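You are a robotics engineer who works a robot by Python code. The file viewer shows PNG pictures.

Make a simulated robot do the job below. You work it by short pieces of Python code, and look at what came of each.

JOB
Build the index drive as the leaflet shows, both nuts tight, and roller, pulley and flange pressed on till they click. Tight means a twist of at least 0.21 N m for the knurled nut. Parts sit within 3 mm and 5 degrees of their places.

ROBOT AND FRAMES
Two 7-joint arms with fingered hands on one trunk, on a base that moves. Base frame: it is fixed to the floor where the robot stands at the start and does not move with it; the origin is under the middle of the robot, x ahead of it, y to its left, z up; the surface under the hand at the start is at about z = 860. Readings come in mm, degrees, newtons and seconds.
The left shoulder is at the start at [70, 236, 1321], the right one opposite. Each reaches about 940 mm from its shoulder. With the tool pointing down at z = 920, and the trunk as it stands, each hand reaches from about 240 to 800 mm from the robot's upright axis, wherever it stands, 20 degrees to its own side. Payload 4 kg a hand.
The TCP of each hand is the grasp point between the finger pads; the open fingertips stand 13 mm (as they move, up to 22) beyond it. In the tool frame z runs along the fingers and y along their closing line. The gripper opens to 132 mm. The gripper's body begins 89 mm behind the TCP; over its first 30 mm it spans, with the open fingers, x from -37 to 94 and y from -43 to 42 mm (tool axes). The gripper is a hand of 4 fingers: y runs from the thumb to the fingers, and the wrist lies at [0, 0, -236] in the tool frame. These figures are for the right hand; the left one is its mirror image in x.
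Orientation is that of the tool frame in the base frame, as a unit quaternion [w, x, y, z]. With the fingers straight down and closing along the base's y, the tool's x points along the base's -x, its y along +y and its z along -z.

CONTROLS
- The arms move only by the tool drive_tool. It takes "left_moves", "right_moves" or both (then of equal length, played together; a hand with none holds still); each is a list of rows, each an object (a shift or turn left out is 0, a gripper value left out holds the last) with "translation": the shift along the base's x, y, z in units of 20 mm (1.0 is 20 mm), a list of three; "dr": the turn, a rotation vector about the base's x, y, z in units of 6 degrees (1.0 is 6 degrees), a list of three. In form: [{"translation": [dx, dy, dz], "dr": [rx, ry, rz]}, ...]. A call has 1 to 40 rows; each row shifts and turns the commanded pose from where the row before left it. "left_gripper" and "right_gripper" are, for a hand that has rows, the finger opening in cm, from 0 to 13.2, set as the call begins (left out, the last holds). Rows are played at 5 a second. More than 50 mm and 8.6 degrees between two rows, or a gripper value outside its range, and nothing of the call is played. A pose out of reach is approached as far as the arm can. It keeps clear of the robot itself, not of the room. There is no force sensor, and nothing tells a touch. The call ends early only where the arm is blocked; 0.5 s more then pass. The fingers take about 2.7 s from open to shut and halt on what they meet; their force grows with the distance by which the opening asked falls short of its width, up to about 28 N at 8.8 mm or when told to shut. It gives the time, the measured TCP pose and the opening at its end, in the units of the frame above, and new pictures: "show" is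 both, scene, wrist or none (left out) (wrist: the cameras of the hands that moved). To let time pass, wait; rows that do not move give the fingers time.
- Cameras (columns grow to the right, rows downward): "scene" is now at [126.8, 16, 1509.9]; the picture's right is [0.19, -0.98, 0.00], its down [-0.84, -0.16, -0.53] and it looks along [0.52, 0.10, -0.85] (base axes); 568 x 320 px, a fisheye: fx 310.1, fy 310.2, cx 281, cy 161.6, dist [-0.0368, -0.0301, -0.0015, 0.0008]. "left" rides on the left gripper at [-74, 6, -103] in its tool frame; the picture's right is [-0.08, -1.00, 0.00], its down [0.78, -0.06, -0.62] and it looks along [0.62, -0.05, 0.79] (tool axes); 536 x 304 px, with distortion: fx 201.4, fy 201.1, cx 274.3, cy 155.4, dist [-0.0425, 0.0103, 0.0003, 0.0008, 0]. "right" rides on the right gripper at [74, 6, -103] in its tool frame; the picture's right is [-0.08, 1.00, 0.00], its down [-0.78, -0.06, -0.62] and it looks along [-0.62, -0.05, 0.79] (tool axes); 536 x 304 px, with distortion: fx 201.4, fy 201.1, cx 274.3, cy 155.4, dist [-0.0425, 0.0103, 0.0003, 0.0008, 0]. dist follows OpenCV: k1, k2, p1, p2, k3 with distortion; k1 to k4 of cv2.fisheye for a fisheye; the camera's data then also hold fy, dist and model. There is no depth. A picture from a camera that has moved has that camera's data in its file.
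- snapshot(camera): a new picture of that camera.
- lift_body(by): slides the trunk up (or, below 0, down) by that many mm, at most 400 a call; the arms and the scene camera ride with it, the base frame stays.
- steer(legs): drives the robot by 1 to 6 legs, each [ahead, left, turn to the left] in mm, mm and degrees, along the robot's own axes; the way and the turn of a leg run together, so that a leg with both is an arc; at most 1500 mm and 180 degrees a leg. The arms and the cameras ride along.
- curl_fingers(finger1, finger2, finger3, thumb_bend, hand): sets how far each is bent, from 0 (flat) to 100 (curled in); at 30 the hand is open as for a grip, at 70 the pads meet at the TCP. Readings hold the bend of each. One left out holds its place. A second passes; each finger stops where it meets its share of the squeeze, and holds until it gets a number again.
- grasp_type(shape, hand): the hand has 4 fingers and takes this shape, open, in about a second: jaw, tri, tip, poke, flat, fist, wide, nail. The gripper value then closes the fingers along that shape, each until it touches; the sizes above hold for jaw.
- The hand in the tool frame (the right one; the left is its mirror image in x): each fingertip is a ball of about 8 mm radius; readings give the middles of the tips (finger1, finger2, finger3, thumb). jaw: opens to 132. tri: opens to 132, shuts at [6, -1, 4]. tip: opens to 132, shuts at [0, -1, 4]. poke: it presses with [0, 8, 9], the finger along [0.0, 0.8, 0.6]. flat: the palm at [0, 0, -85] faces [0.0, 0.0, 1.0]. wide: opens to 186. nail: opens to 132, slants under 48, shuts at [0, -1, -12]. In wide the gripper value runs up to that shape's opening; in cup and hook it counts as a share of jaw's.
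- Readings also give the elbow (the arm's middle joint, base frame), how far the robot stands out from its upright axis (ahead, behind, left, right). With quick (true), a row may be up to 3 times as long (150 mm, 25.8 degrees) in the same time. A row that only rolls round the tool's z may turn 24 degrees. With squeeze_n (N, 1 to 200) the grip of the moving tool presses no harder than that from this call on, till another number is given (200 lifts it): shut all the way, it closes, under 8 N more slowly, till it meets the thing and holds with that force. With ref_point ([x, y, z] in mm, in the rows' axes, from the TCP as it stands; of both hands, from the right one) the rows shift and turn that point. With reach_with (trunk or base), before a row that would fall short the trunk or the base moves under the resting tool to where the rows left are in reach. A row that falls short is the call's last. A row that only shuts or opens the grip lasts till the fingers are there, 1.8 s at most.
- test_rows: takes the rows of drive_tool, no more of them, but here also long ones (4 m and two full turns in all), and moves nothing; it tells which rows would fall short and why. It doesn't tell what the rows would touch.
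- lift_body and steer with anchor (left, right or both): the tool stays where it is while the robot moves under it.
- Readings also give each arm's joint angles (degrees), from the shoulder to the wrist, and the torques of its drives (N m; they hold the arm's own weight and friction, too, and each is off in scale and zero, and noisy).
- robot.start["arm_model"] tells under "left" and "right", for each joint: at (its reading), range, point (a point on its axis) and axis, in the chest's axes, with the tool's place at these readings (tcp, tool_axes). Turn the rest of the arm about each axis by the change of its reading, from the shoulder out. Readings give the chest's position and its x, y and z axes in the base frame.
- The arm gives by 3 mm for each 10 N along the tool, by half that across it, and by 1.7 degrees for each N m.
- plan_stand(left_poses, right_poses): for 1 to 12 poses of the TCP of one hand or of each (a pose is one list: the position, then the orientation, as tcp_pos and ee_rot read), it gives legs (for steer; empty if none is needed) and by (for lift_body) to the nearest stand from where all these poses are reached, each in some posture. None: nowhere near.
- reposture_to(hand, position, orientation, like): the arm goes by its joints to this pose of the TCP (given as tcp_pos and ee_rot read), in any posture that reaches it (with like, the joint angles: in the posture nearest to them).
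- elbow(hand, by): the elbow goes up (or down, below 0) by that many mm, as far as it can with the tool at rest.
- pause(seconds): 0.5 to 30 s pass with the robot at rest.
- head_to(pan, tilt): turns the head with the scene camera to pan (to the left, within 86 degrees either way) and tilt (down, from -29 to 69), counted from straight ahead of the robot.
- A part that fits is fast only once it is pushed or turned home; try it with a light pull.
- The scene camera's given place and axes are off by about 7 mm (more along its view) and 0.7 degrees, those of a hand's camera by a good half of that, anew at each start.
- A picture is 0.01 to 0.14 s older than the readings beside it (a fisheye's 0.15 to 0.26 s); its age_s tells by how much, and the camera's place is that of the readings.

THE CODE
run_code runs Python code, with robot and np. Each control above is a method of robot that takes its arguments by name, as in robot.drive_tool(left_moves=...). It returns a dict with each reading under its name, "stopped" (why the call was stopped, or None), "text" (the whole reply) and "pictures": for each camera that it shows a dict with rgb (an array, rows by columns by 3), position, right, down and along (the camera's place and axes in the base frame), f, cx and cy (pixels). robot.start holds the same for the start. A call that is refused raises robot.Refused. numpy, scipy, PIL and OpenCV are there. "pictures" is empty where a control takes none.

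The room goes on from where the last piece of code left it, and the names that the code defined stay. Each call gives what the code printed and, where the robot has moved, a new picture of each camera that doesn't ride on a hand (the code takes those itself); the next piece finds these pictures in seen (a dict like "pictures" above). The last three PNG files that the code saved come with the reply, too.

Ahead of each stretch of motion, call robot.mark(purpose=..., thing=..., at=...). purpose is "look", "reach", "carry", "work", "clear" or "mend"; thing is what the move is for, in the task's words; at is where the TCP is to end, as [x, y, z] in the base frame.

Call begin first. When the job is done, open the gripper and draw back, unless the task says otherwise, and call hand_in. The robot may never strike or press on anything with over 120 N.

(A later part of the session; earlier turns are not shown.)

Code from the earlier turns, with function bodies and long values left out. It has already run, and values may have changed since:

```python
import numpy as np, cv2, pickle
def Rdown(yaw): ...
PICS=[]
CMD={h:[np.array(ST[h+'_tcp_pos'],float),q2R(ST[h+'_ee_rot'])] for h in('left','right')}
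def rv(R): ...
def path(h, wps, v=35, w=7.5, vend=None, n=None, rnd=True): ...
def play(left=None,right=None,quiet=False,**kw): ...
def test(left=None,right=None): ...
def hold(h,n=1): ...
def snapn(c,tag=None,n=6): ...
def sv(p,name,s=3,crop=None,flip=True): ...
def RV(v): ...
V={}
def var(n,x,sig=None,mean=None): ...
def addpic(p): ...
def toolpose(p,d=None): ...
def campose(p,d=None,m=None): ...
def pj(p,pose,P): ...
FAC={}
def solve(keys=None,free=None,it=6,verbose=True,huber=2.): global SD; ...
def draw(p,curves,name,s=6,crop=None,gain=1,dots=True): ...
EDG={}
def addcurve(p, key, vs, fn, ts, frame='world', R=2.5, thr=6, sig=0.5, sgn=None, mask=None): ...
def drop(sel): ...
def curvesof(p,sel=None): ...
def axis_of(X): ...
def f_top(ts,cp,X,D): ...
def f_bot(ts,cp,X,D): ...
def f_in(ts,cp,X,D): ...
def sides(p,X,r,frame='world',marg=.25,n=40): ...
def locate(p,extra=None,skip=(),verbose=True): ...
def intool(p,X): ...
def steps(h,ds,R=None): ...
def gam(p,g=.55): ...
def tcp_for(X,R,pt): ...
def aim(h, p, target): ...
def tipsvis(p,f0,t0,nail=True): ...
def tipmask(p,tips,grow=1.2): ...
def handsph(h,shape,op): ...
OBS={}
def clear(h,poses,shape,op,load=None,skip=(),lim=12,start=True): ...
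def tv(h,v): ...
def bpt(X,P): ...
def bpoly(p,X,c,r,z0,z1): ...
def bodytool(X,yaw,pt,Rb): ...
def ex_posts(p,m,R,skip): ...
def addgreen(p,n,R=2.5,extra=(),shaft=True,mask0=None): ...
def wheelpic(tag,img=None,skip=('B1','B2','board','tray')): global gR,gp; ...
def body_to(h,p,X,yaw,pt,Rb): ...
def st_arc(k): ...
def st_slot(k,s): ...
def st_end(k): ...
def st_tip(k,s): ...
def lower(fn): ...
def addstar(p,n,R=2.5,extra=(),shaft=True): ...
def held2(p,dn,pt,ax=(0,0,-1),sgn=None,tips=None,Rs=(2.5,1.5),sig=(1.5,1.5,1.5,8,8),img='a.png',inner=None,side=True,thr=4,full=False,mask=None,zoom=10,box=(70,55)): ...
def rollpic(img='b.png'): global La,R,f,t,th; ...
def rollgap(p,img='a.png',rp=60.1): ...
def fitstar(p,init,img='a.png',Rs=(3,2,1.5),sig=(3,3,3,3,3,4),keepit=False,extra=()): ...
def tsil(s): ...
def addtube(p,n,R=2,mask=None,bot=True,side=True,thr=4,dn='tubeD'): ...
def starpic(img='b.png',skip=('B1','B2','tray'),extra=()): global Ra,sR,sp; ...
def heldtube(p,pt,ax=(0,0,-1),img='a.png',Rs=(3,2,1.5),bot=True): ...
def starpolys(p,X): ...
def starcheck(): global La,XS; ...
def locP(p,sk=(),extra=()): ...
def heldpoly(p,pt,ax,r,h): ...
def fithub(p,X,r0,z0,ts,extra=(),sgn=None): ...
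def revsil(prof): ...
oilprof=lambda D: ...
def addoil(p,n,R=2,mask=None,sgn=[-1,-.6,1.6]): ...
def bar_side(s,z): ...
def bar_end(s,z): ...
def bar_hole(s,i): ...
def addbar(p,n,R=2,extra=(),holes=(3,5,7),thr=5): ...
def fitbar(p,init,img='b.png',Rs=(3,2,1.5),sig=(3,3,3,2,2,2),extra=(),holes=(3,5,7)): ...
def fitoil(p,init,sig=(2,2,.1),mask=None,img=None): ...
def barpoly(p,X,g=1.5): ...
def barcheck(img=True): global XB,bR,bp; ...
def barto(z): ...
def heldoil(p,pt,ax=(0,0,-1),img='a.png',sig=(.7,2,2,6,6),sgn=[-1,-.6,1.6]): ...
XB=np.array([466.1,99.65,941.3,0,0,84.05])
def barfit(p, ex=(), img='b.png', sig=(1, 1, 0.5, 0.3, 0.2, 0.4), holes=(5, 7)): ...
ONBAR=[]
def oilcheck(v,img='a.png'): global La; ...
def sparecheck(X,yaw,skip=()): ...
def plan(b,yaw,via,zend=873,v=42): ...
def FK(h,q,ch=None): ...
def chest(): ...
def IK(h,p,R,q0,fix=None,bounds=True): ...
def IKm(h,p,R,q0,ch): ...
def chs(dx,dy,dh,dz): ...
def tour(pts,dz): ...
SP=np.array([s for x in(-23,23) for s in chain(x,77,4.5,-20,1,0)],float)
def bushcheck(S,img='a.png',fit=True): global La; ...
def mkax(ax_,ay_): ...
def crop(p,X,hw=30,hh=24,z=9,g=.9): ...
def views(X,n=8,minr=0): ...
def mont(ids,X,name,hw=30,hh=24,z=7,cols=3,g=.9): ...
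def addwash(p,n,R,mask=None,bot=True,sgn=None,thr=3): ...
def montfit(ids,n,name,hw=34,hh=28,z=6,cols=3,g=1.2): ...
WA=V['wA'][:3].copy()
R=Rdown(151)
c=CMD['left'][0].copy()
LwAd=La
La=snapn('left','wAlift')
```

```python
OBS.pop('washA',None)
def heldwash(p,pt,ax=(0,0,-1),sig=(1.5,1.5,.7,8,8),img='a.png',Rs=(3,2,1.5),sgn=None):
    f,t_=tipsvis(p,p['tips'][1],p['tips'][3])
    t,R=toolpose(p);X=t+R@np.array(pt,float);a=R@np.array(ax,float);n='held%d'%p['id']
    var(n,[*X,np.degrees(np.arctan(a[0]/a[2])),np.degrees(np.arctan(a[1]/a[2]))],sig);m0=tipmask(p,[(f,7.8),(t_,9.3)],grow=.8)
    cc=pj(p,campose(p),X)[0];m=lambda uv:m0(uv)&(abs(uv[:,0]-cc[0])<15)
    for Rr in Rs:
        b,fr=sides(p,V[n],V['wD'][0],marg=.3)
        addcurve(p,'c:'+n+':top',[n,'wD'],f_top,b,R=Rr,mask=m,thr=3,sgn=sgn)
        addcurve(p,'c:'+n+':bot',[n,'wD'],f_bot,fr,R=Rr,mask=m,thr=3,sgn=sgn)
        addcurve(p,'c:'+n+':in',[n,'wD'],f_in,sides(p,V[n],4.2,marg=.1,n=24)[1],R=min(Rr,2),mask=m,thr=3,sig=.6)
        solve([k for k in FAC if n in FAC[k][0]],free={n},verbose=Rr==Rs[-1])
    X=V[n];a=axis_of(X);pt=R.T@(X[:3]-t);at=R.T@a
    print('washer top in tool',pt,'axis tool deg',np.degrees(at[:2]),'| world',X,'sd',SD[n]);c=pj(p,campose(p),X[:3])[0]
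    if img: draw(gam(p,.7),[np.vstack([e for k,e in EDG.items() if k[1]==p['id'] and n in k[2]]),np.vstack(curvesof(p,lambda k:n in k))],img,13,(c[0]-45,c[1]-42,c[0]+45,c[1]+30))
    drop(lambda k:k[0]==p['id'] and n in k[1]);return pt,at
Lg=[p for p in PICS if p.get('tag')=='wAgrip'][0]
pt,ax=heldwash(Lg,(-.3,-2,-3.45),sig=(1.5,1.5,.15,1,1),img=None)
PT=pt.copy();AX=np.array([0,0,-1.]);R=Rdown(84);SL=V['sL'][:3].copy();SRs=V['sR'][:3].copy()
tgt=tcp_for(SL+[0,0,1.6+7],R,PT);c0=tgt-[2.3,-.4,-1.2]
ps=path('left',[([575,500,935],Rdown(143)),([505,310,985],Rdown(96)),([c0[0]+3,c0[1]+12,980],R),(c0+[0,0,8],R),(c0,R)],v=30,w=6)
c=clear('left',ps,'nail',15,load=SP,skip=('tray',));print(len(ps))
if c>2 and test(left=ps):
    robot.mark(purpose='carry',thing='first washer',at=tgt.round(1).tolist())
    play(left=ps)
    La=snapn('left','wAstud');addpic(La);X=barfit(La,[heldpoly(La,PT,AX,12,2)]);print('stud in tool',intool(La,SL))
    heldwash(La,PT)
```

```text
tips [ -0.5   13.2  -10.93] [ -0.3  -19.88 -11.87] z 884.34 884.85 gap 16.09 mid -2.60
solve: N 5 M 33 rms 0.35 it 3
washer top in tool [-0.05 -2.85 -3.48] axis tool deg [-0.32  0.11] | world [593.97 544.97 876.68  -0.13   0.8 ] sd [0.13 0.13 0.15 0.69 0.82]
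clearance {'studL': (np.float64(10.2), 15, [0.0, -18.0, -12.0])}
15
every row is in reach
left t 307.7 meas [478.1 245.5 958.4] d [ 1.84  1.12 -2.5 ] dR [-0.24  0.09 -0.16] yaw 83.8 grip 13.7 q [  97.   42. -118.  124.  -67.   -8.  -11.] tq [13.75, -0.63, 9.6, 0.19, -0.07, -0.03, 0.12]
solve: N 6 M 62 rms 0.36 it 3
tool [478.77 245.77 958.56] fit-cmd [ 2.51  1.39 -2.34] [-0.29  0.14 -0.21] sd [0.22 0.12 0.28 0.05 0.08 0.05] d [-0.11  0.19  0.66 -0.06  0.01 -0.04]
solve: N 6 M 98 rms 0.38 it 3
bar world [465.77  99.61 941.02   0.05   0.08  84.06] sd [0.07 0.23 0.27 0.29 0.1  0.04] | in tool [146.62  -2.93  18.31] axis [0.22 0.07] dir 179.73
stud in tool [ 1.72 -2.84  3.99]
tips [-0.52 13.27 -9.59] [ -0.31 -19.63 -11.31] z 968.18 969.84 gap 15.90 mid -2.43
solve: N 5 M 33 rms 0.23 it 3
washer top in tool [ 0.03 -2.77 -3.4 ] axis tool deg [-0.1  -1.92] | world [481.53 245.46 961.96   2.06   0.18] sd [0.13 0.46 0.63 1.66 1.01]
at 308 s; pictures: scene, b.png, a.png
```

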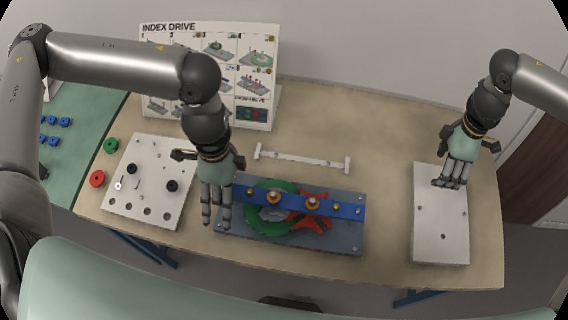

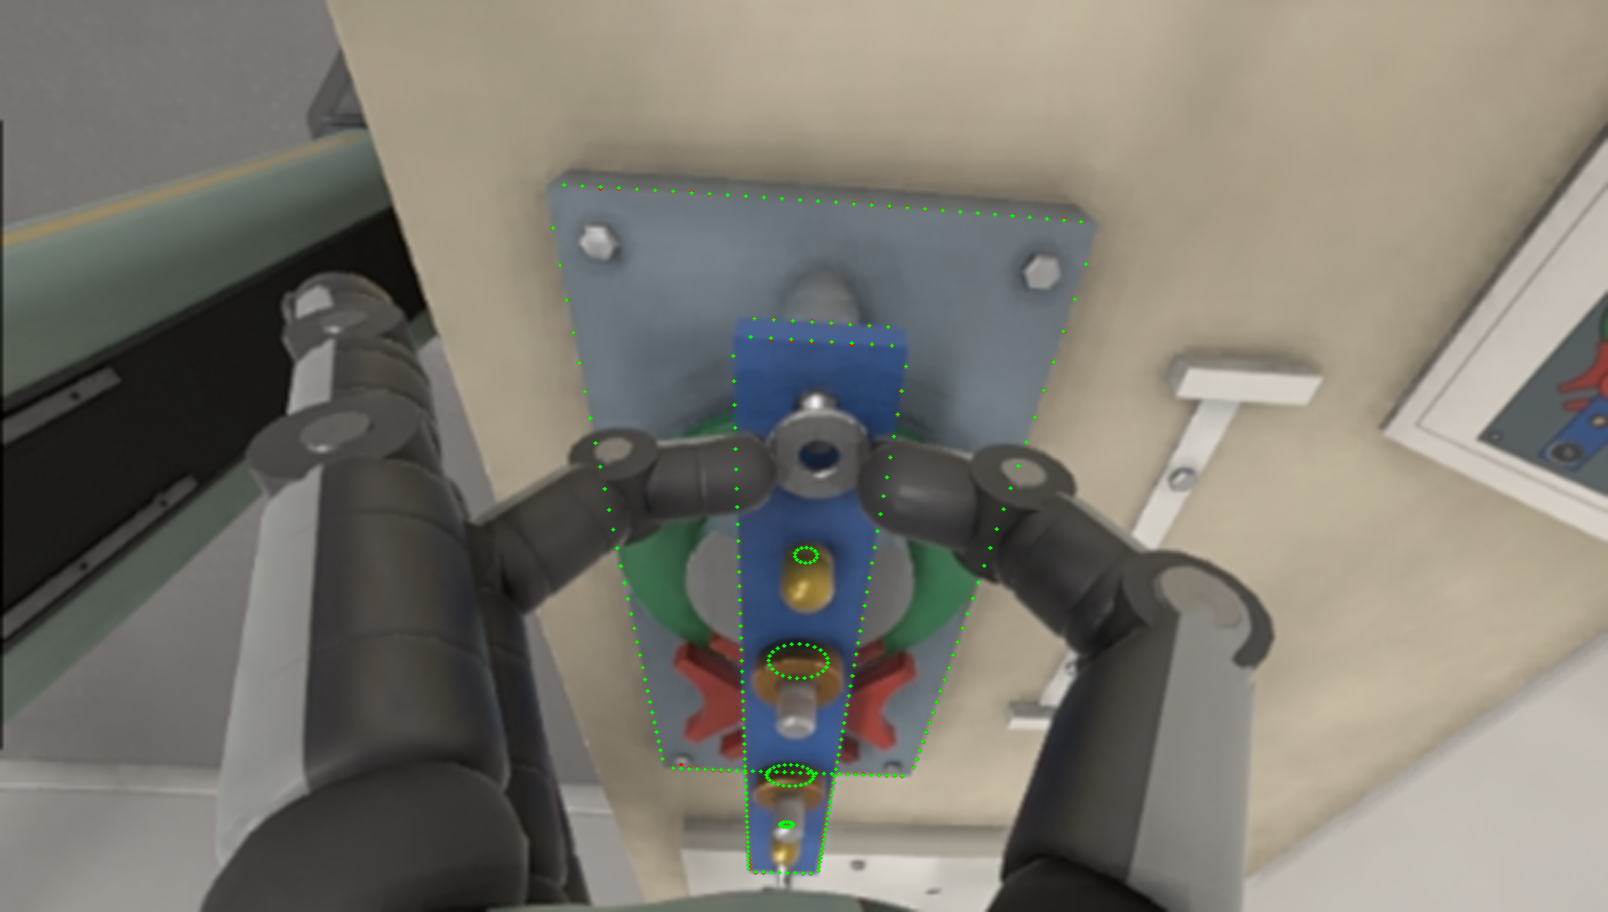

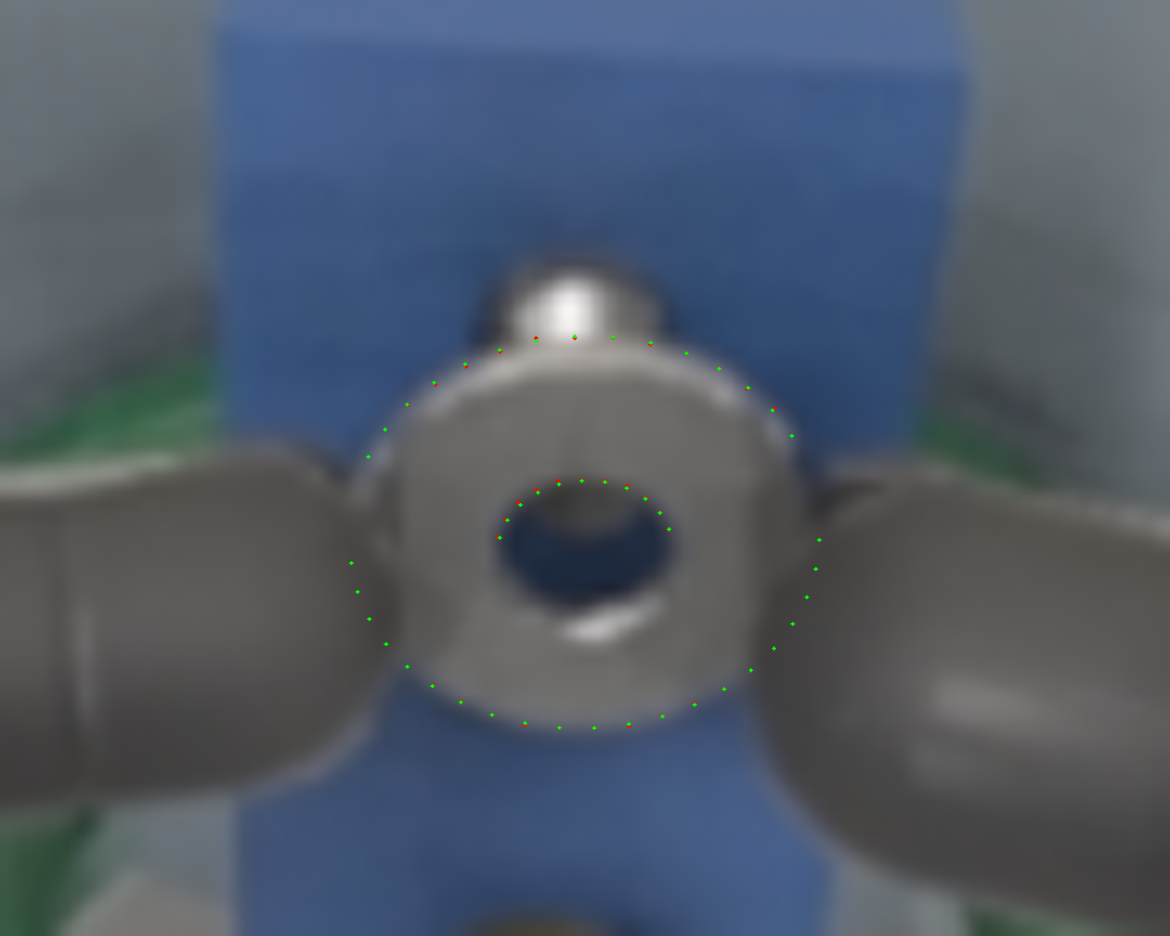

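```python
def washcheck(S):
    global La
    La=snapn('left');addpic(La);X=barfit(La,[heldpoly(La,PT,AX,12,2)],img=None);s=intool(La,S);print('stud in tool',s)
    pt,ax=heldwash(La,PT,AX);c=pj(La,campose(La),S)[0];print('stud top px',c,'offset',s-pt);return s-pt
play(left=steps('left',[[-.1,-.9,-2.5],[0,-.4,-2]]))
e=washcheck(SL)
```

```text
left t 308.6 meas [479.3 243.1 954.4] d [ 3.14  0.02 -2.  ] dR [-0.24  0.09 -0.16] yaw 83.8 grip 13.7 q [  96.   41. -118.  124.  -67.   -9.  -11.] tq [13.86, -0.44, 9.84, 0.19, -0.03, -0.1, 0.11]
solve: N 6 M 60 rms 0.38 it 3
tool [478.96 243.76 954.36] fit-cmd [ 2.8   0.68 -2.04] [-0.25  0.07 -0.25] sd [0.22 0.13 0.28 0.05 0.08 0.05] d [-0.4   0.37  0.37 -0.03 -0.01 -0.03]
solve: N 6 M 100 rms 0.44 it 4
bar world [465.65  99.55 941.14   0.04   0.08  84.03] sd [0.07 0.22 0.26 0.28 0.1  0.04] | in tool [144.74  -2.47  13.88] axis [0.18 0.01] dir 179.72
stud in tool [-0.23 -2.43 -0.22]
tips [-0.52 13.29 -9.54] [ -0.31 -19.61 -11.2 ] z 963.91 965.55 gap 15.90 mid -2.42
solve: N 5 M 33 rms 0.29 it 3
washer top in tool [ 0.08 -2.77 -3.35] axis tool deg [-0.13 -2.09] | world [481.71 243.4  957.72   2.16   0.16] sd [0.13 0.46 0.63 1.67 1.01]
stud top px [272.04 148.51] offset [-0.31  0.34  3.14]
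at 309 s; pictures: scene, a.png
```

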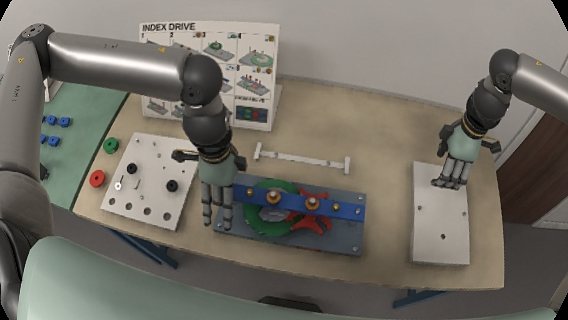

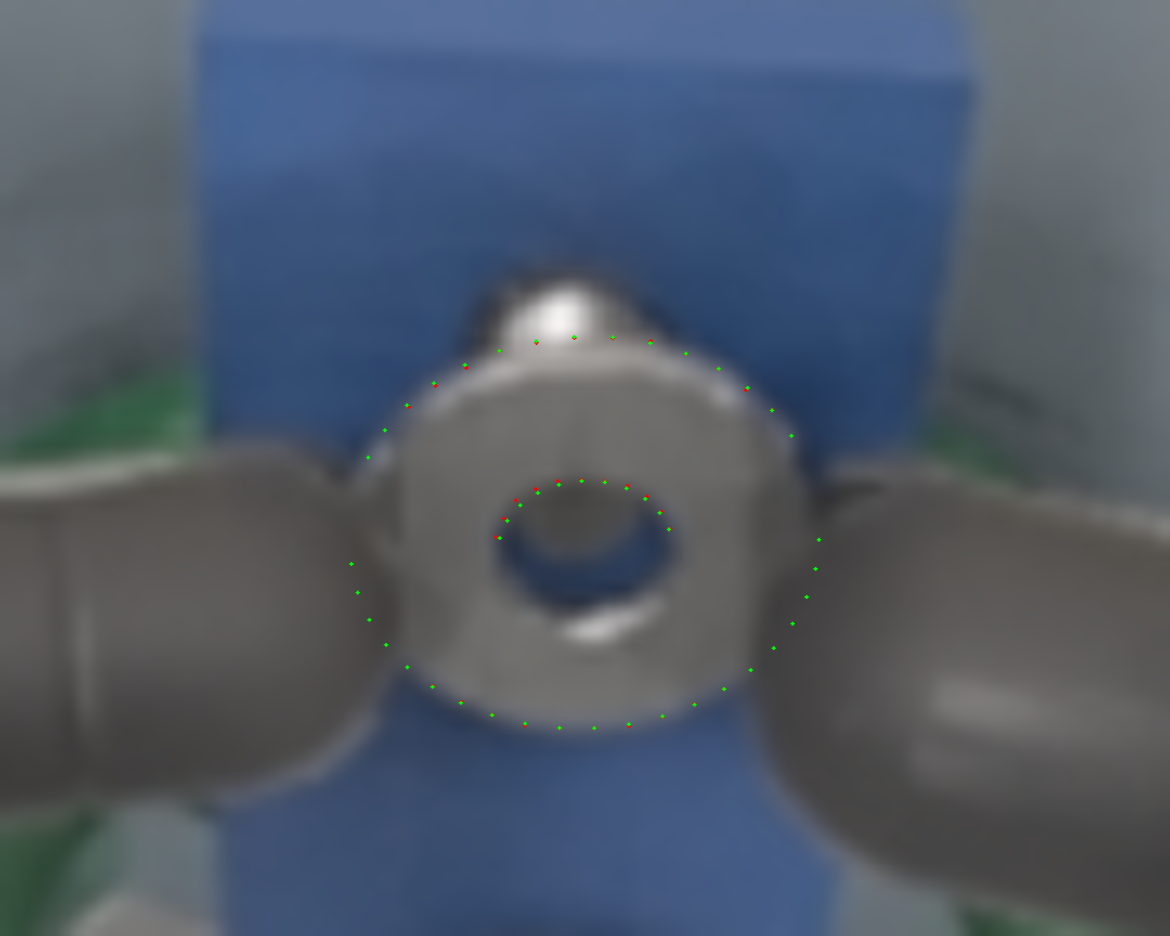

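```python
play(left=steps('left',[[-.2,.1,-1.5],-2,-2,-1.5]))
e=washcheck(SL)
```

```text
left t 309.6 meas [478.1 244.  947.3] d [ 2.14  0.82 -2.1 ] dR [-0.24  0.09 -0.16] yaw 83.8 grip 13.7 q [  95.   41. -119.  122.  -65.  -10.  -12.] tq [14.14, 0.12, 9.59, 0.82, -0.06, -0.06, 0.09]
solve: N 6 M 64 rms 0.32 it 3
tool [478.08 244.3  947.34] fit-cmd [ 2.12  1.12 -2.06] [-0.26  0.08 -0.25] sd [0.2  0.12 0.26 0.05 0.08 0.05] d [-0.08  0.83  0.03 -0.02  0.   -0.04]
solve: N 6 M 98 rms 0.44 it 4
bar world [465.61  99.72 940.65  -0.05  -0.24  84.01] sd [0.07 0.22 0.25 0.28 0.11 0.04] | in tool [145.05  -3.35   7.36] axis [0.51 0.07] dir 179.74
stud in tool [ 0.24 -3.36 -7.24]
tips [-0.52 13.65 -9.55] [ -0.31 -19.65 -10.87] z 956.9 958.19 gap 16.30 mid -2.26
solve: N 5 M 31 rms 0.51 it 4
washer top in tool [ 0.3  -3.01 -3.28] axis tool deg [10.6  -1.82] | world [481.05 243.69 950.62   0.74 -10.54] sd [0.16 0.48 0.64 1.32 0.76]
stud top px [273.45 156.11] offset [-0.06 -0.34 -3.97]
at 310 s; pictures: scene, a.png
```

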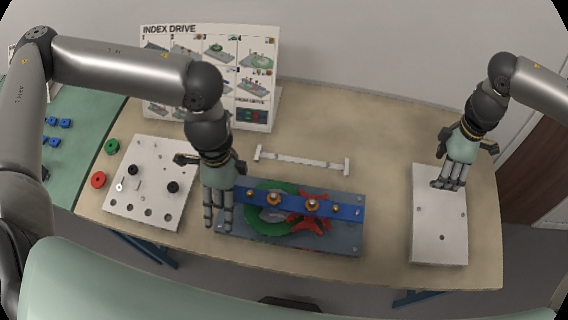

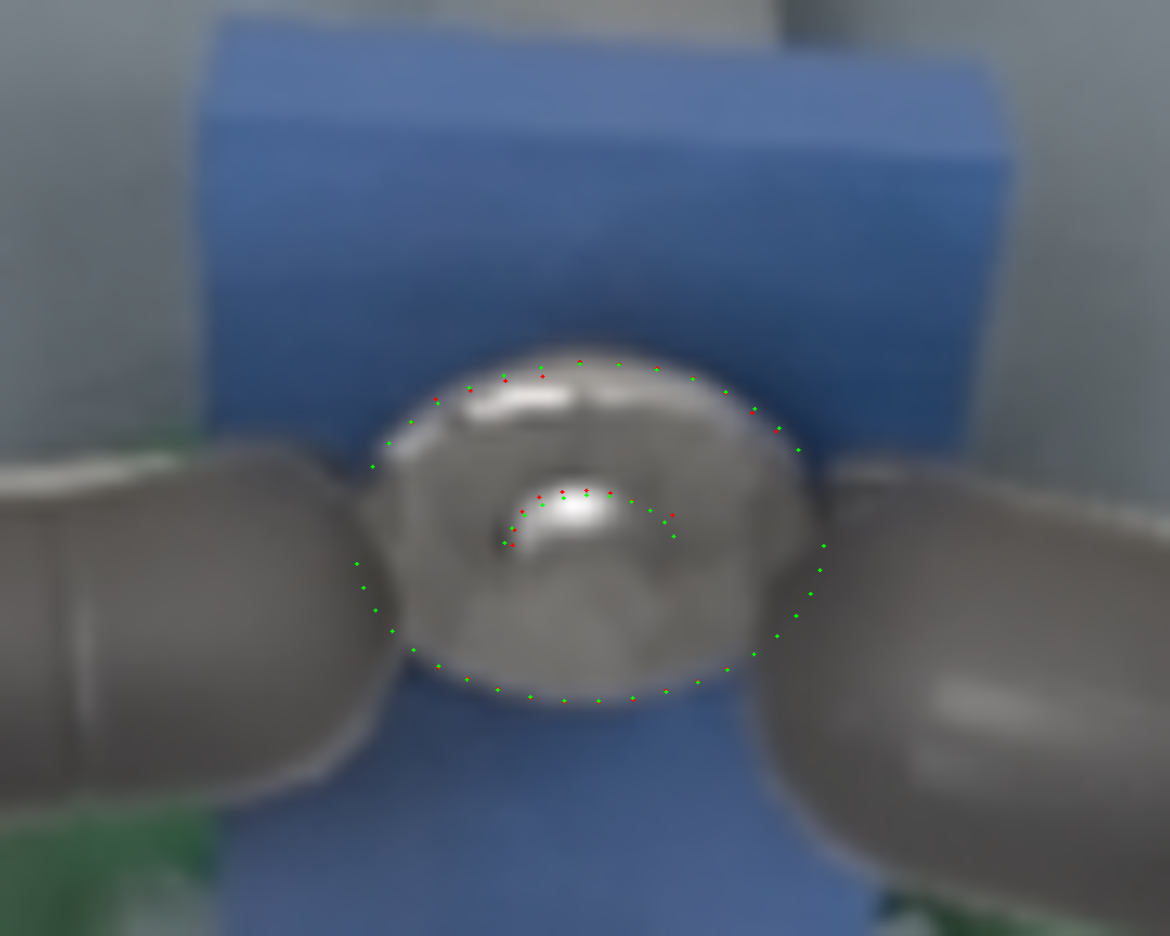

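```python
play(left=steps('left',[[.2,.4,-.8],-1.8,-1.8,-1.6,-1.2]))
AX=mkax(6,0);e=washcheck(SL)
```

```text
left t 310.8 meas [479.6 244.1 939.9] d [ 3.44  0.52 -2.3 ] dR [-0.24  0.09 -0.16] yaw 83.8 grip 13.7 q [  94.   40. -120.  122.  -65.  -11.  -12.] tq [14.07, 0.11, 9.53, 1.03, -0.13, -0.02, 0.11]
solve: N 6 M 57 rms 0.33 it 3
tool [478.7  244.24 940.47] fit-cmd [ 2.54  0.66 -1.74] [-0.23  0.12 -0.24] sd [0.2  0.13 0.26 0.05 0.08 0.05] d [-0.47  0.54 -0.48 -0.01  0.02 -0.01]
solve: N 6 M 79 rms 0.39 it 3
bar world [465.74  99.56 940.87  -0.02  -0.01  84.04] sd [0.08 0.23 0.29 0.29 0.15 0.04] | in tool [145.23  -2.84   0.2 ] axis [0.25 0.11] dir 179.72
stud in tool [  0.28  -2.71 -14.12]
tips [ 0.17 13.89 -7.81] [ -0.11 -19.48 -11.75] z 948.3 952.18 gap 16.37 mid -2.05
solve: N 5 M 27 rms 0.81 it 6
washer top in tool [ 0.81 -2.25 -3.1 ] axis tool deg [5.01 2.35] | world [480.86 243.21 943.57  -2.77  -4.5 ] sd [0.16 0.48 0.64 1.54 1.03]
stud top px [272.34 163.49] offset [ -0.53  -0.46 -11.01]
at 311 s; pictures: scene, a.png
```

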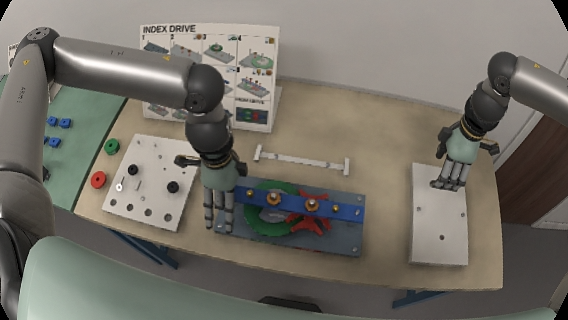

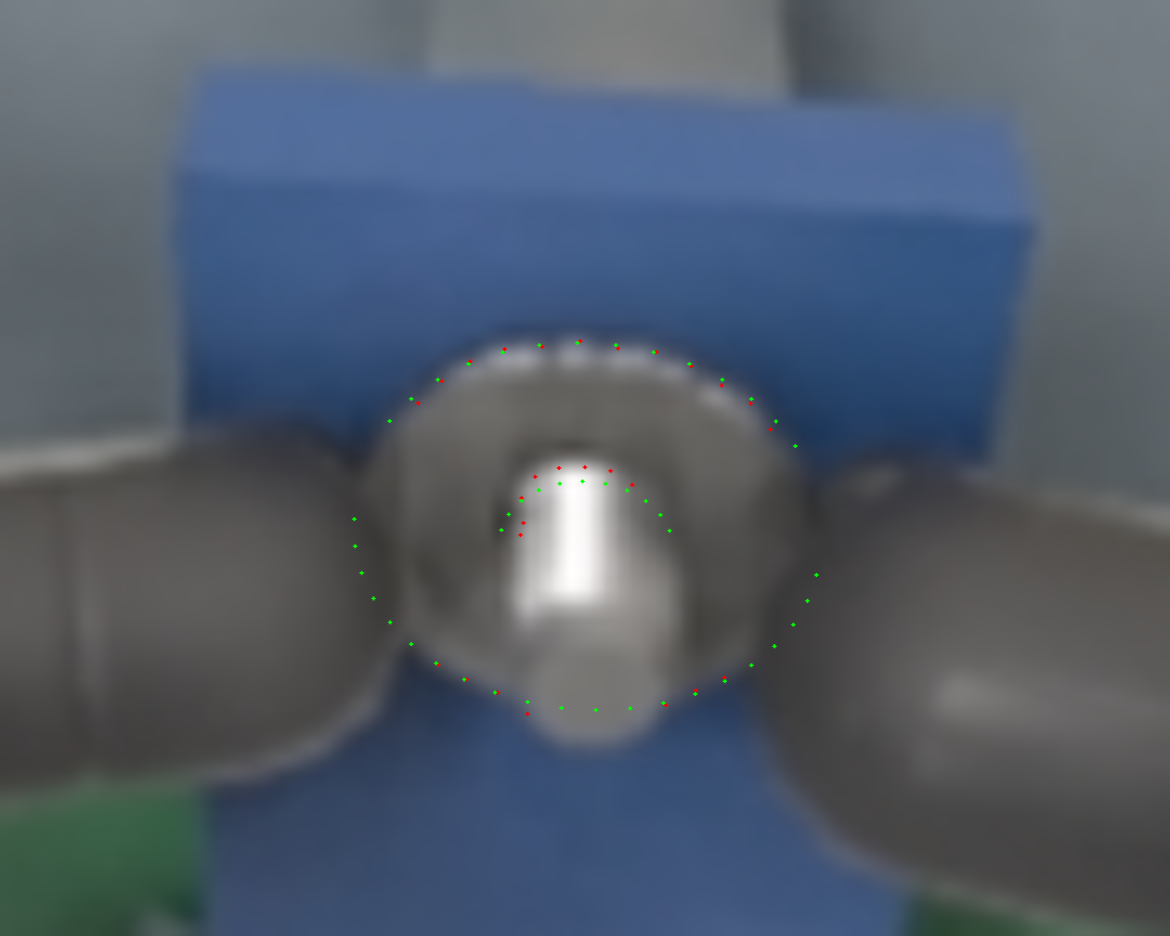

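```python
robot.mark(purpose='clear',thing='first washer',at=[479.,244.,975.])
play(left=steps('left',[-.4,0,0,0]),left_gripper=3.2)
La=snapn('left');addpic(La);X=barfit(La,[heldpoly(La,PT,AX,12,2)],img=None);sv(gam(La,.7),'a.png',10,(215,105,330,185))
ONBAR.append(lambda p:bpoly(p,XB,[145,0],12,0,2))
def inplane(n,az):
    n=np.array(n,float);d=np.array([np.cos(np.radians(az)),np.sin(np.radians(az)),0]);d[2]=-(d@n)/n[2];y=d/np.linalg.norm(d);z=-n;return np.c_[np.cross(y,z),y,z]
nB=axis_of(np.array([0,0,0,-25.2,1.3]));WB=V['wB'][:3].copy()
for az in(270,276,282,288):
    Rb=inplane(nB,az);P=tcp_for(WB,Rb,(0,-1,-4));print(az,P,end=' ');clear('left',[(P,Rb)],'nail',32,start=False,skip=('washB',),lim=10)
    S=handsph('left','nail',32);W=P+S[:,:3]@Rb.T;k=np.argsort(W[:,2]-S[:,3])[:4];print('   lowest',[(S[i,:3].round(0).tolist(),round(W[i,2]-S[i,3],1)) for i in k])
    print('   ',IKm('left',P,Rb,[95,80,-125,105,-55,-9,20],chest())[:2])
```

```text
left t 312.8 meas [479.4 244.  939.9] d [ 3.24  0.42 -1.9 ] dR [-0.24  0.09 -0.16] yaw 83.8 grip 32.1 q [  94.   40. -120.  122.  -65.  -11.  -12.] tq [14.25, -0.82, 9.68, 0.97, -0.12, 0.01, 0.15]
solve: N 6 M 54 rms 0.32 it 3
tool [478.58 244.21 940.55] fit-cmd [ 2.42  0.63 -1.26] [-0.23  0.12 -0.23] sd [0.2  0.15 0.25 0.05 0.08 0.05] d [-0.4   0.57 -0.4  -0.    0.02  0.  ]
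solve: N 6 M 80 rms 0.37 it 3
bar world [465.76  99.6  940.92  -0.04   0.    84.02] sd [0.07 0.23 0.28 0.29 0.14 0.04] | in tool [145.15  -2.94   0.22] axis [0.24 0.13] dir 179.75
270 [487.13 576.07 877.49] clearance {'tray': (np.float64(-3.4), 0, [-23.0, 101.0, -11.0]), 'tb1': (np.float64(0.3), 0, [-23.0, 92.0, -19.0]), 'rail1': (np.float64(8.8), 0, [0.0, 45.0, -20.0])}
   lowest [([-23.0, 101.0, -11.0], np.float64(871.9)), ([-23.0, 97.0, -15.0], np.float64(875.4)), ([0.0, -26.0, -12.0], np.float64(878.2)), ([-23.0, 92.0, -19.0], np.float64(878.8))]
    (array([  65.47,   96.07, -113.66,  111.42,  -17.44,  -17.06,    8.2 ]), np.float64(32.58250927991968))
276 [487.24 576.08 877.54] clearance {'tray': (np.float64(1.6), 0, [0.0, -26.0, -12.0]), 'tb1': (np.float64(4.7), 0, [-23.0, 92.0, -19.0]), 'rail1': (np.float64(9.6), 0, [0.0, 45.0, -20.0])}
   lowest [([0.0, -26.0, -12.0], np.float64(877.0)), ([-23.0, 101.0, -11.0], np.float64(877.1)), ([0.0, -31.0, -14.0], np.float64(878.6)), ([0.0, -36.0, -16.0], np.float64(880.2))]
    (array([  65.49,   96.07, -113.67,  111.41,  -17.46,  -17.06,   14.82]), np.float64(32.588725703078055))
282 [487.34 576.1  877.58] clearance {'tray': (np.float64(0.4), 0, [0.0, -26.0, -12.0])}
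   lowest [([0.0, -26.0, -12.0], np.float64(875.8)), ([0.0, -31.0, -14.0], np.float64(877.1)), ([0.0, -36.0, -16.0], np.float64(878.5)), ([0.0, -47.0, -21.0], np.float64(878.9))]
    (array([  65.52,   96.06, -113.67,  111.4 ,  -17.48,  -17.06,   21.4 ]), np.float64(32.59648448506775))
288 [487.44 576.13 877.63] clearance {'tray': (np.float64(-0.8), 0, [0.0, -26.0, -12.0])}
   lowest [([0.0, -26.0, -12.0], np.float64(874.6)), ([0.0, -31.0, -14.0], np.float64(875.8)), ([0.0, -47.0, -21.0], np.float64(876.9)), ([0.0, -36.0, -16.0], np.float64(876.9))]
    (array([  65.55,   96.06, -113.68,  111.39,  -17.5 ,  -17.05,   27.9 ]), np.float64(32.605610269198905))
at 313 s; pictures: scene, a.png
```

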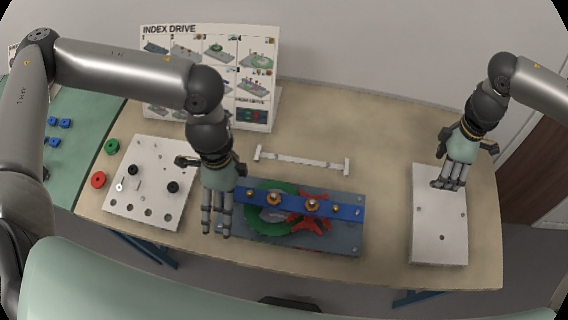

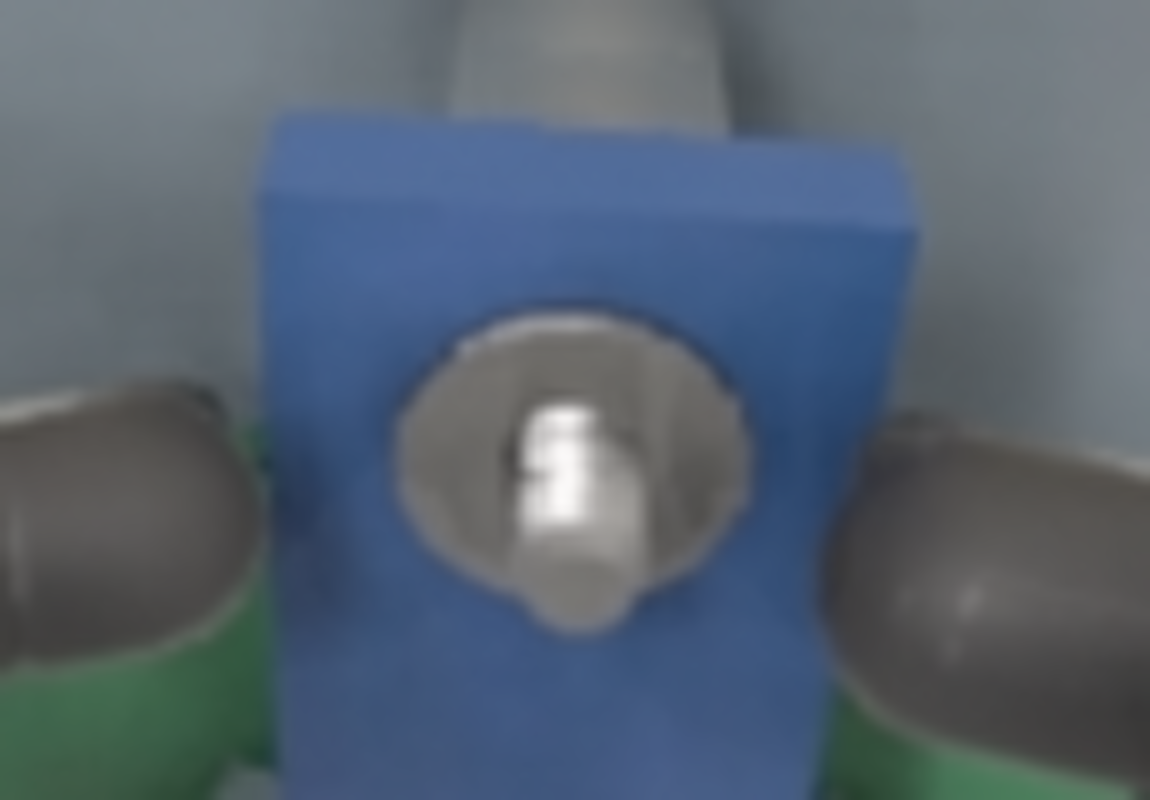

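```python
nH=axis_of(np.array([0,0,0,-23.3,1.5]));Rb=inplane(nH,276.5);PB=tcp_for(WB,Rb,(0,-1,-4))
clear('left',[(PB,Rb)],'nail',32,start=False,skip=('washB',),lim=10)
tgt=PB+nH*14;c0=tgt-[2.5,-.4,-1.5];p0=CMD['left'][0].copy()
ps0=steps('left',[3,8,14]);CMD['left'][0]=ps0[-1][0].copy()
Rm=RV(rv(Rb@CMD['left'][1].T)*.25)@CMD['left'][1]
ps1=path('left',[(p0+[-2,60,38],Rm),(c0+nH*50+[0,-35,0],Rb),(c0+nH*18,Rb),(c0,Rb)],v=40,w=8)
CMD['left'][0]=p0
c=clear('left',ps0+ps1,'nail',32,skip=('washB',));print(len(ps1))
back=[(PB,Rb),(PB+nH*30,Rb),(np.array([500,470,945.]),Rdown(160)),(np.array([540,300,985.]),Rdown(120)),(np.array([520,0,985.]),Rdown(84)),(np.array([451,-44,940.]),Rdown(84))]
if c>2 and test(left=ps0+ps1+back):
    play(left=ps0,quiet=True)
    robot.mark(purpose='reach',thing='second washer',at=tgt.round(1).tolist())
    play(left=ps1)
    La=snapn('left','wBhover');t,Rr=locate(La);print('wB in tool',intool(La,WB));print(La['tips'])
    f,t_=tipsvis(La,La['tips'][1],La['tips'][3])
    sv(gam(La,.7),'a.png',2.5);sv(gam(La,.9),'b.png',10,(210,100,330,185))
```

```text
clearance {'tray': (np.float64(1.6), 0, [0.0, -26.0, -12.0]), 'tb1': (np.float64(6.0), 0, [-23.0, 92.0, -19.0]), 'rail1': (np.float64(9.9), 0, [0.0, 45.0, -20.0])}
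clearance {'studL': (np.float64(7.4), 0.3, [0.0, -26.0, -12.0]), 'bar': (np.float64(3.0), 0, [0.0, -26.0, -12.0])}
17
every row is in reach
left t 318.2 meas [480.6 575.3 888.7] d [ 1.51 -1.5  -3.14] dR [ 0.16  0.32 -0.2 ] yaw -173.7 grip 32.4 q [  86.  100. -128.  114.  -27.  -18.   14.] tq [2.87, 1.18, 9.36, 1.94, 0.55, -0.11, 0.14]
solve: N 6 M 75 rms 0.53 it 4
tool [479.86 576.41 889.26] fit-cmd [ 0.77 -0.39 -2.58] [ 0.27  0.29 -0.05] sd [0.12 0.14 0.15 0.05 0.06 0.06] d [ 0.19  1.06 -0.03  0.07  0.05  0.03]
wB in tool [ 2.04 -0.68  9.69]
[[-22.6 102.3 -11.7]
 [ -0.2  23.7 -10.5]
 [ 22.8 100.5 -10.3]
 [ -0.1 -25.9 -12.7]]
tips [-0.21 23.85 -9.41] [ -0.1  -26.22 -12.45] z 899.5 898.86 gap 33.08 mid -0.44
at 318 s; pictures: scene, a.png, b.png
```

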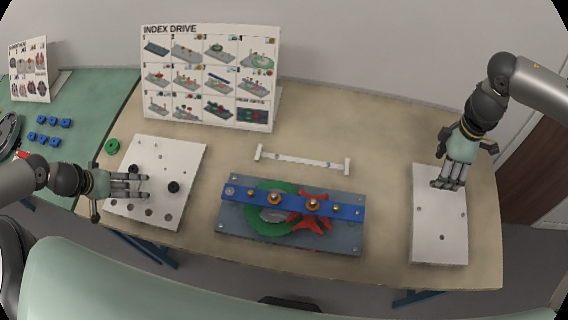

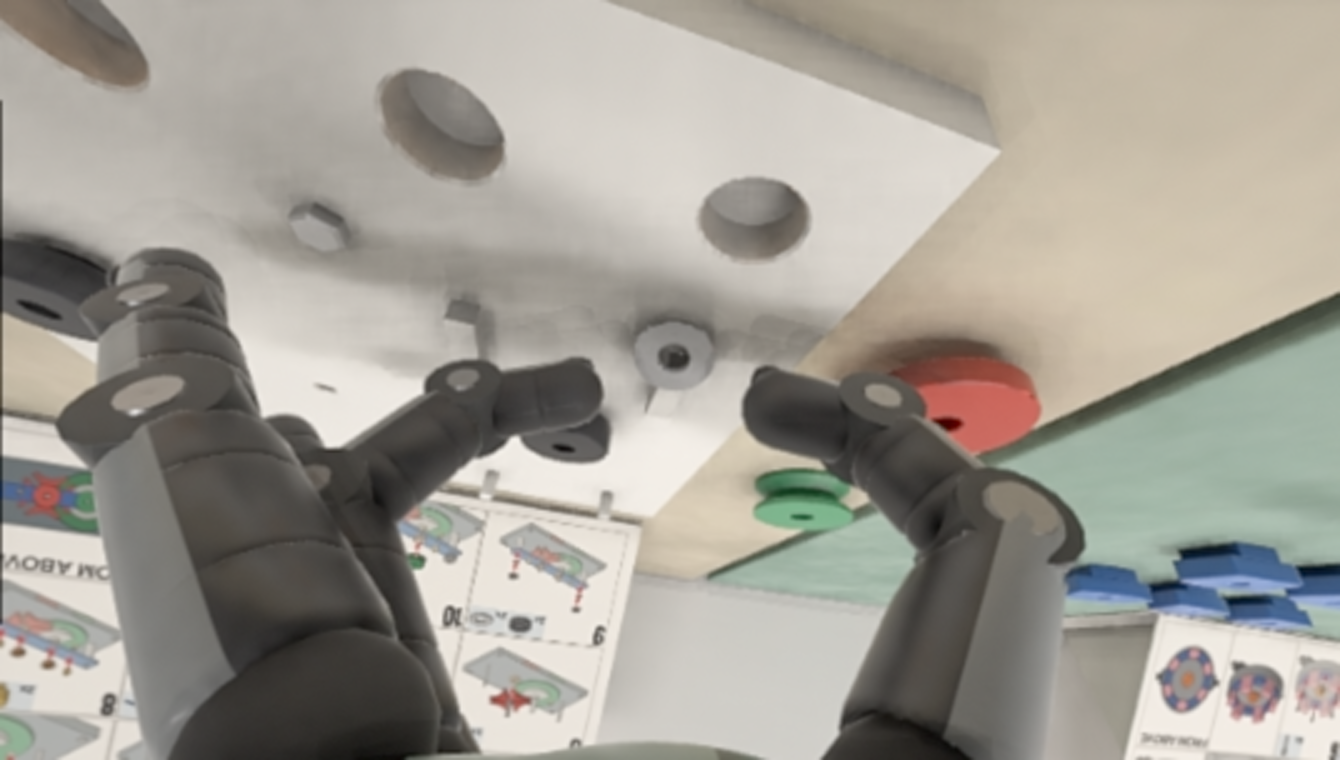

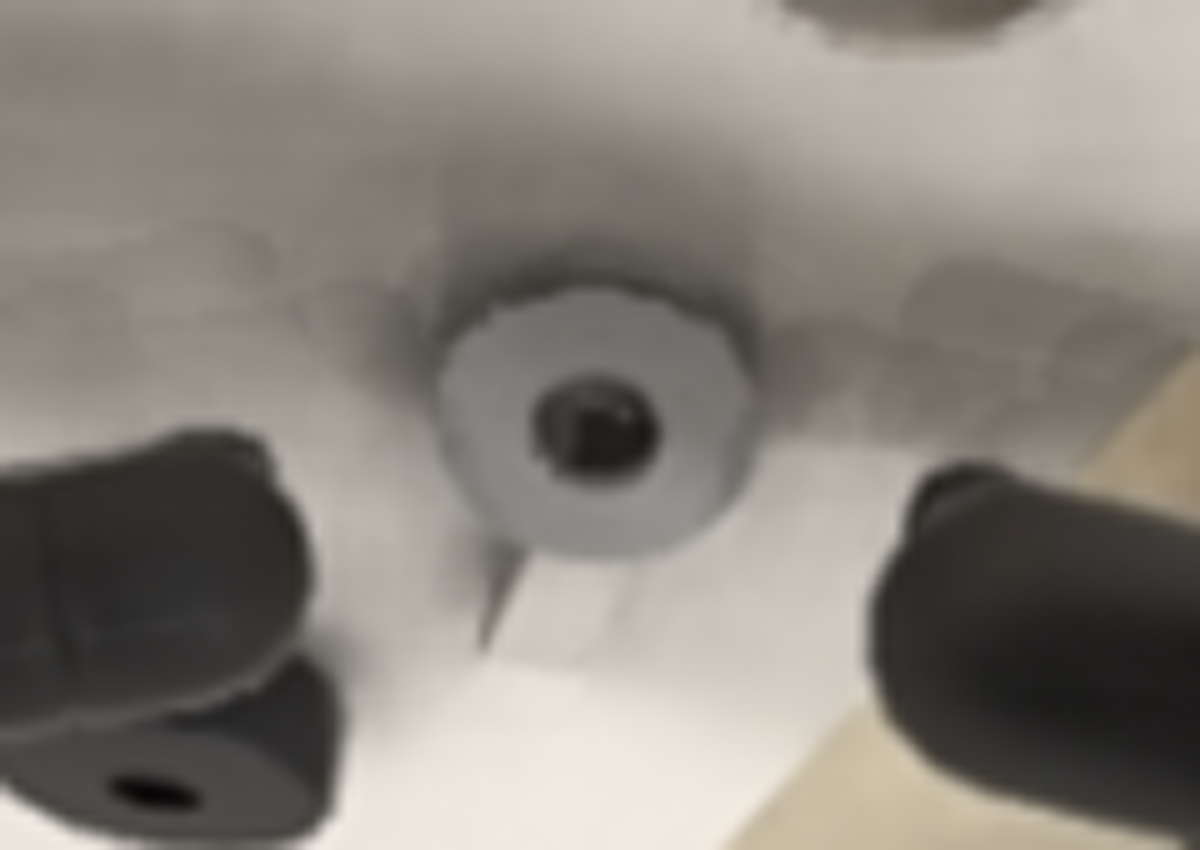

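```python
p=La;n='wB'
for R_ in(2,1.5):
    b,fr=sides(p,V[n],V['wD'][0],marg=.3)
    addcurve(p,'c:wB:top',[n,'wD'],f_top,b,R=R_,thr=3,sgn=1);addcurve(p,'c:wB:topf',[n,'wD'],f_top,fr[2:-2],R=R_,thr=3,sgn=-1,sig=.8)
    addcurve(p,'c:wB:in',[n,'wD'],f_in,sides(p,V[n],4.2,marg=.1,n=24)[1],R=R_,thr=3,sgn=1)
    solve([k for k in FAC if 'wB' in FAC[k][0]],free={'wB'})
print(V['wB'],SD['wB'],intool(La,V['wB'][:3]),np.degrees((toolpose(La)[1].T@axis_of(V['wB']))[:2]))
montfit([La['id'],146,47],'wB','a.png')
```

```text
solve: N 5 M 227 rms 0.81 it 5
solve: N 5 M 227 rms 0.81 it 5
[485.46 577.16 881.11 -25.16   0.17] [0.04 0.04 0.04 0.31 0.36] [ 2.07 -0.67  9.68] [-2.26  0.71]
at 318 s; pictures: a.png
```

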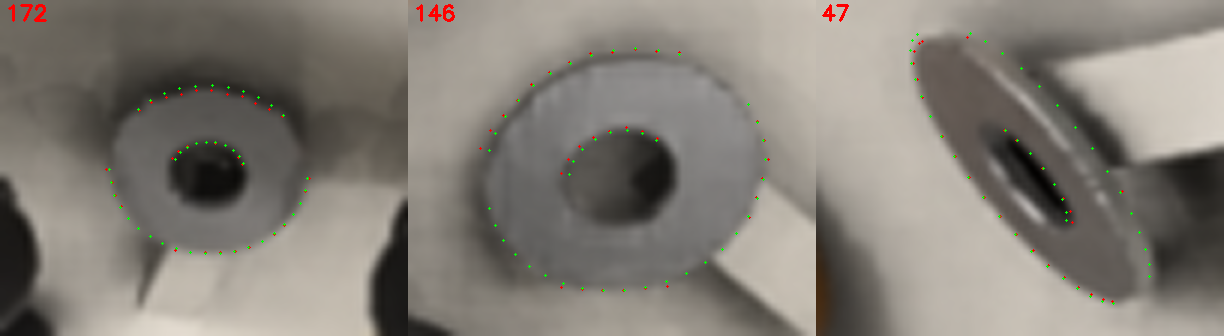

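```python
WB=V['wB'][:3].copy();Ra=toolpose(La)[1];PB=tcp_for(WB,Ra,(0,-1,-4.5));c=aim('left',La,PB)+[0,0,-.3];print(c-CMD['left'][0])
play(left=path('left',[(c+nH*5,Rb),(c,Rb)],n=4))
La=snapn('left','wBdown');t,Rr=locate(La);print('wB in tool',intool(La,WB));print(La['tips'])
f,t_=tipsvis(La,La['tips'][1],La['tips'][3]);sv(gam(La,.8),'b.png',10,(210,100,330,185))
print('px',pj(La,campose(La),WB),'A was',pj(LwAd,campose(LwAd),WA))
```

```text
[  7.47  -0.34 -12.53]
left t 319.3 meas [490.3 575.6 877.1] d [ 3.74 -0.87 -2.21] dR [ 0.16  0.32 -0.2 ] yaw -173.7 grip 32.4 q [  84.   96. -129.  111.  -23.  -17.   15.] tq [3.9, 1.73, 8.73, 1.81, 0.55, -0.11, 0.17]
solve: N 6 M 63 rms 0.33 it 3
tool [488.83 576.89 876.94] fit-cmd [ 2.27  0.43 -2.37] [ 0.21  0.26 -0.13] sd [0.11 0.13 0.13 0.06 0.06 0.06] d [-0.5   0.85  0.25 -0.02  0.03  0.03]
wB in tool [-1.44 -0.34 -5.16]
[[-22.6 102.3 -11.7]
 [ -0.2  23.7 -10.5]
 [ 22.8 100.5 -10.3]
 [ -0.1 -25.9 -12.7]]
tips [-0.2  23.68 -9.69] [ -0.11 -26.2  -12.4 ] z 887.45 886.46 gap 32.87 mid -0.52
px [[268.68 151.52]] A was [[268.06 152.57]]
at 319 s; pictures: scene, b.png
```

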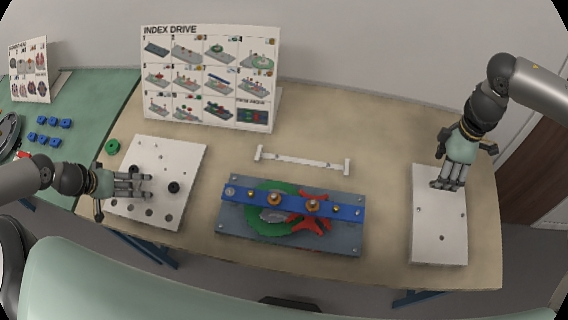

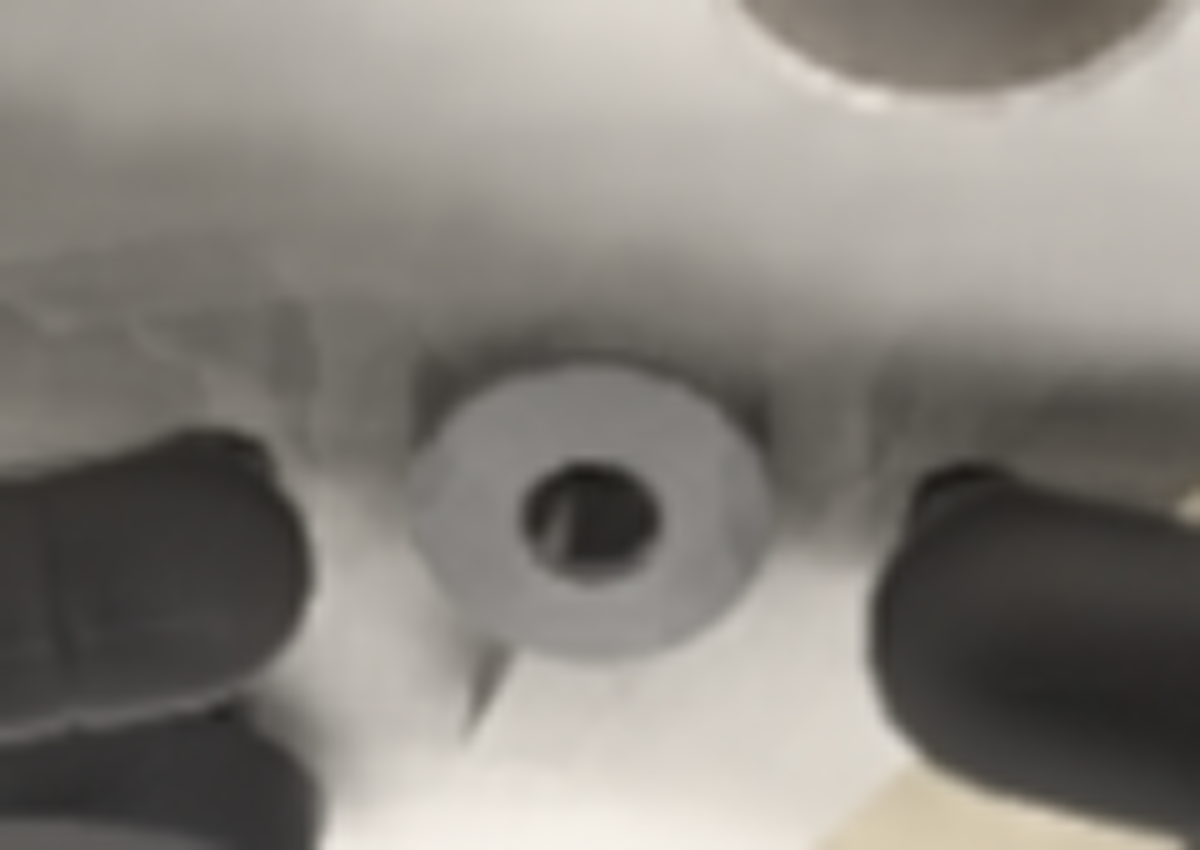

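```python
play(left=steps('left',[tv('left',[-.9,0,-.3])]))
La=snapn('left','wBdown2');t,Rr=locate(La);e=intool(La,WB);print('wB in tool',e)
if abs(e[0])<.8 and -5.6<e[2]<-4.0:
    play(left=hold('left',7),left_gripper=0,squeeze_n=5)
    La=snapn('left','wBgrip');t,Rr=locate(La);print('wB in tool',intool(La,WB));print(La['tips'])
    f,t_=tipsvis(La,La['tips'][1],La['tips'][3])
sv(gam(La,.8),'b.png',10,(210,100,330,185))
```

```text
left t 319.8 meas [487.7 576.4 876.8] d [ 2.08  0.05 -2.44] dR [ 0.16  0.32 -0.2 ] yaw -173.7 grip 32.4 q [  84.   97. -129.  111.  -23.  -18.   15.] tq [3.69, 2.9, 9.13, 1.66, 0.55, -0.05, 0.14]
solve: N 6 M 64 rms 0.28 it 3
tool [487.74 577.12 876.77] fit-cmd [ 2.11  0.77 -2.47] [ 0.18  0.27 -0.06] sd [0.11 0.13 0.14 0.06 0.06 0.06] d [-0.03  0.67 -0.33  0.05  0.    0.08]
wB in tool [-0.4   0.02 -4.88]
left t 322.4 meas [488.5 575.6 877.9] d [ 2.88 -0.75 -1.34] dR [-0.21  0.19 -0.04] yaw -173.5 grip 14.5 q [  84.   97. -128.  111.  -24.  -17.   15.] tq [3.63, 2.38, 8.41, -0.13, 0.29, -0.45, 0.11]
solve: N 6 M 51 rms 0.35 it 3
tool [487.48 576.41 878.28] fit-cmd [ 1.85  0.06 -0.96] [-0.22  0.26 -0.06] sd [0.13 0.17 0.18 0.06 0.06 0.06] d [-0.12  0.4  -0.41 -0.08  0.07  0.01]
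wB in tool [-0.65 -0.74 -3.41]
[[-22.6  95.6  -6.4]
 [ -0.1  13.6 -11.2]
 [ 23.3  82.5   2.4]
 [ -0.2 -18.4 -12.6]]
tips [ -0.1   13.17 -10.5 ] [ -0.21 -19.38 -12.16] z 888.92 887.87 gap 15.55 mid -2.36
at 322 s; pictures: scene, b.png
```

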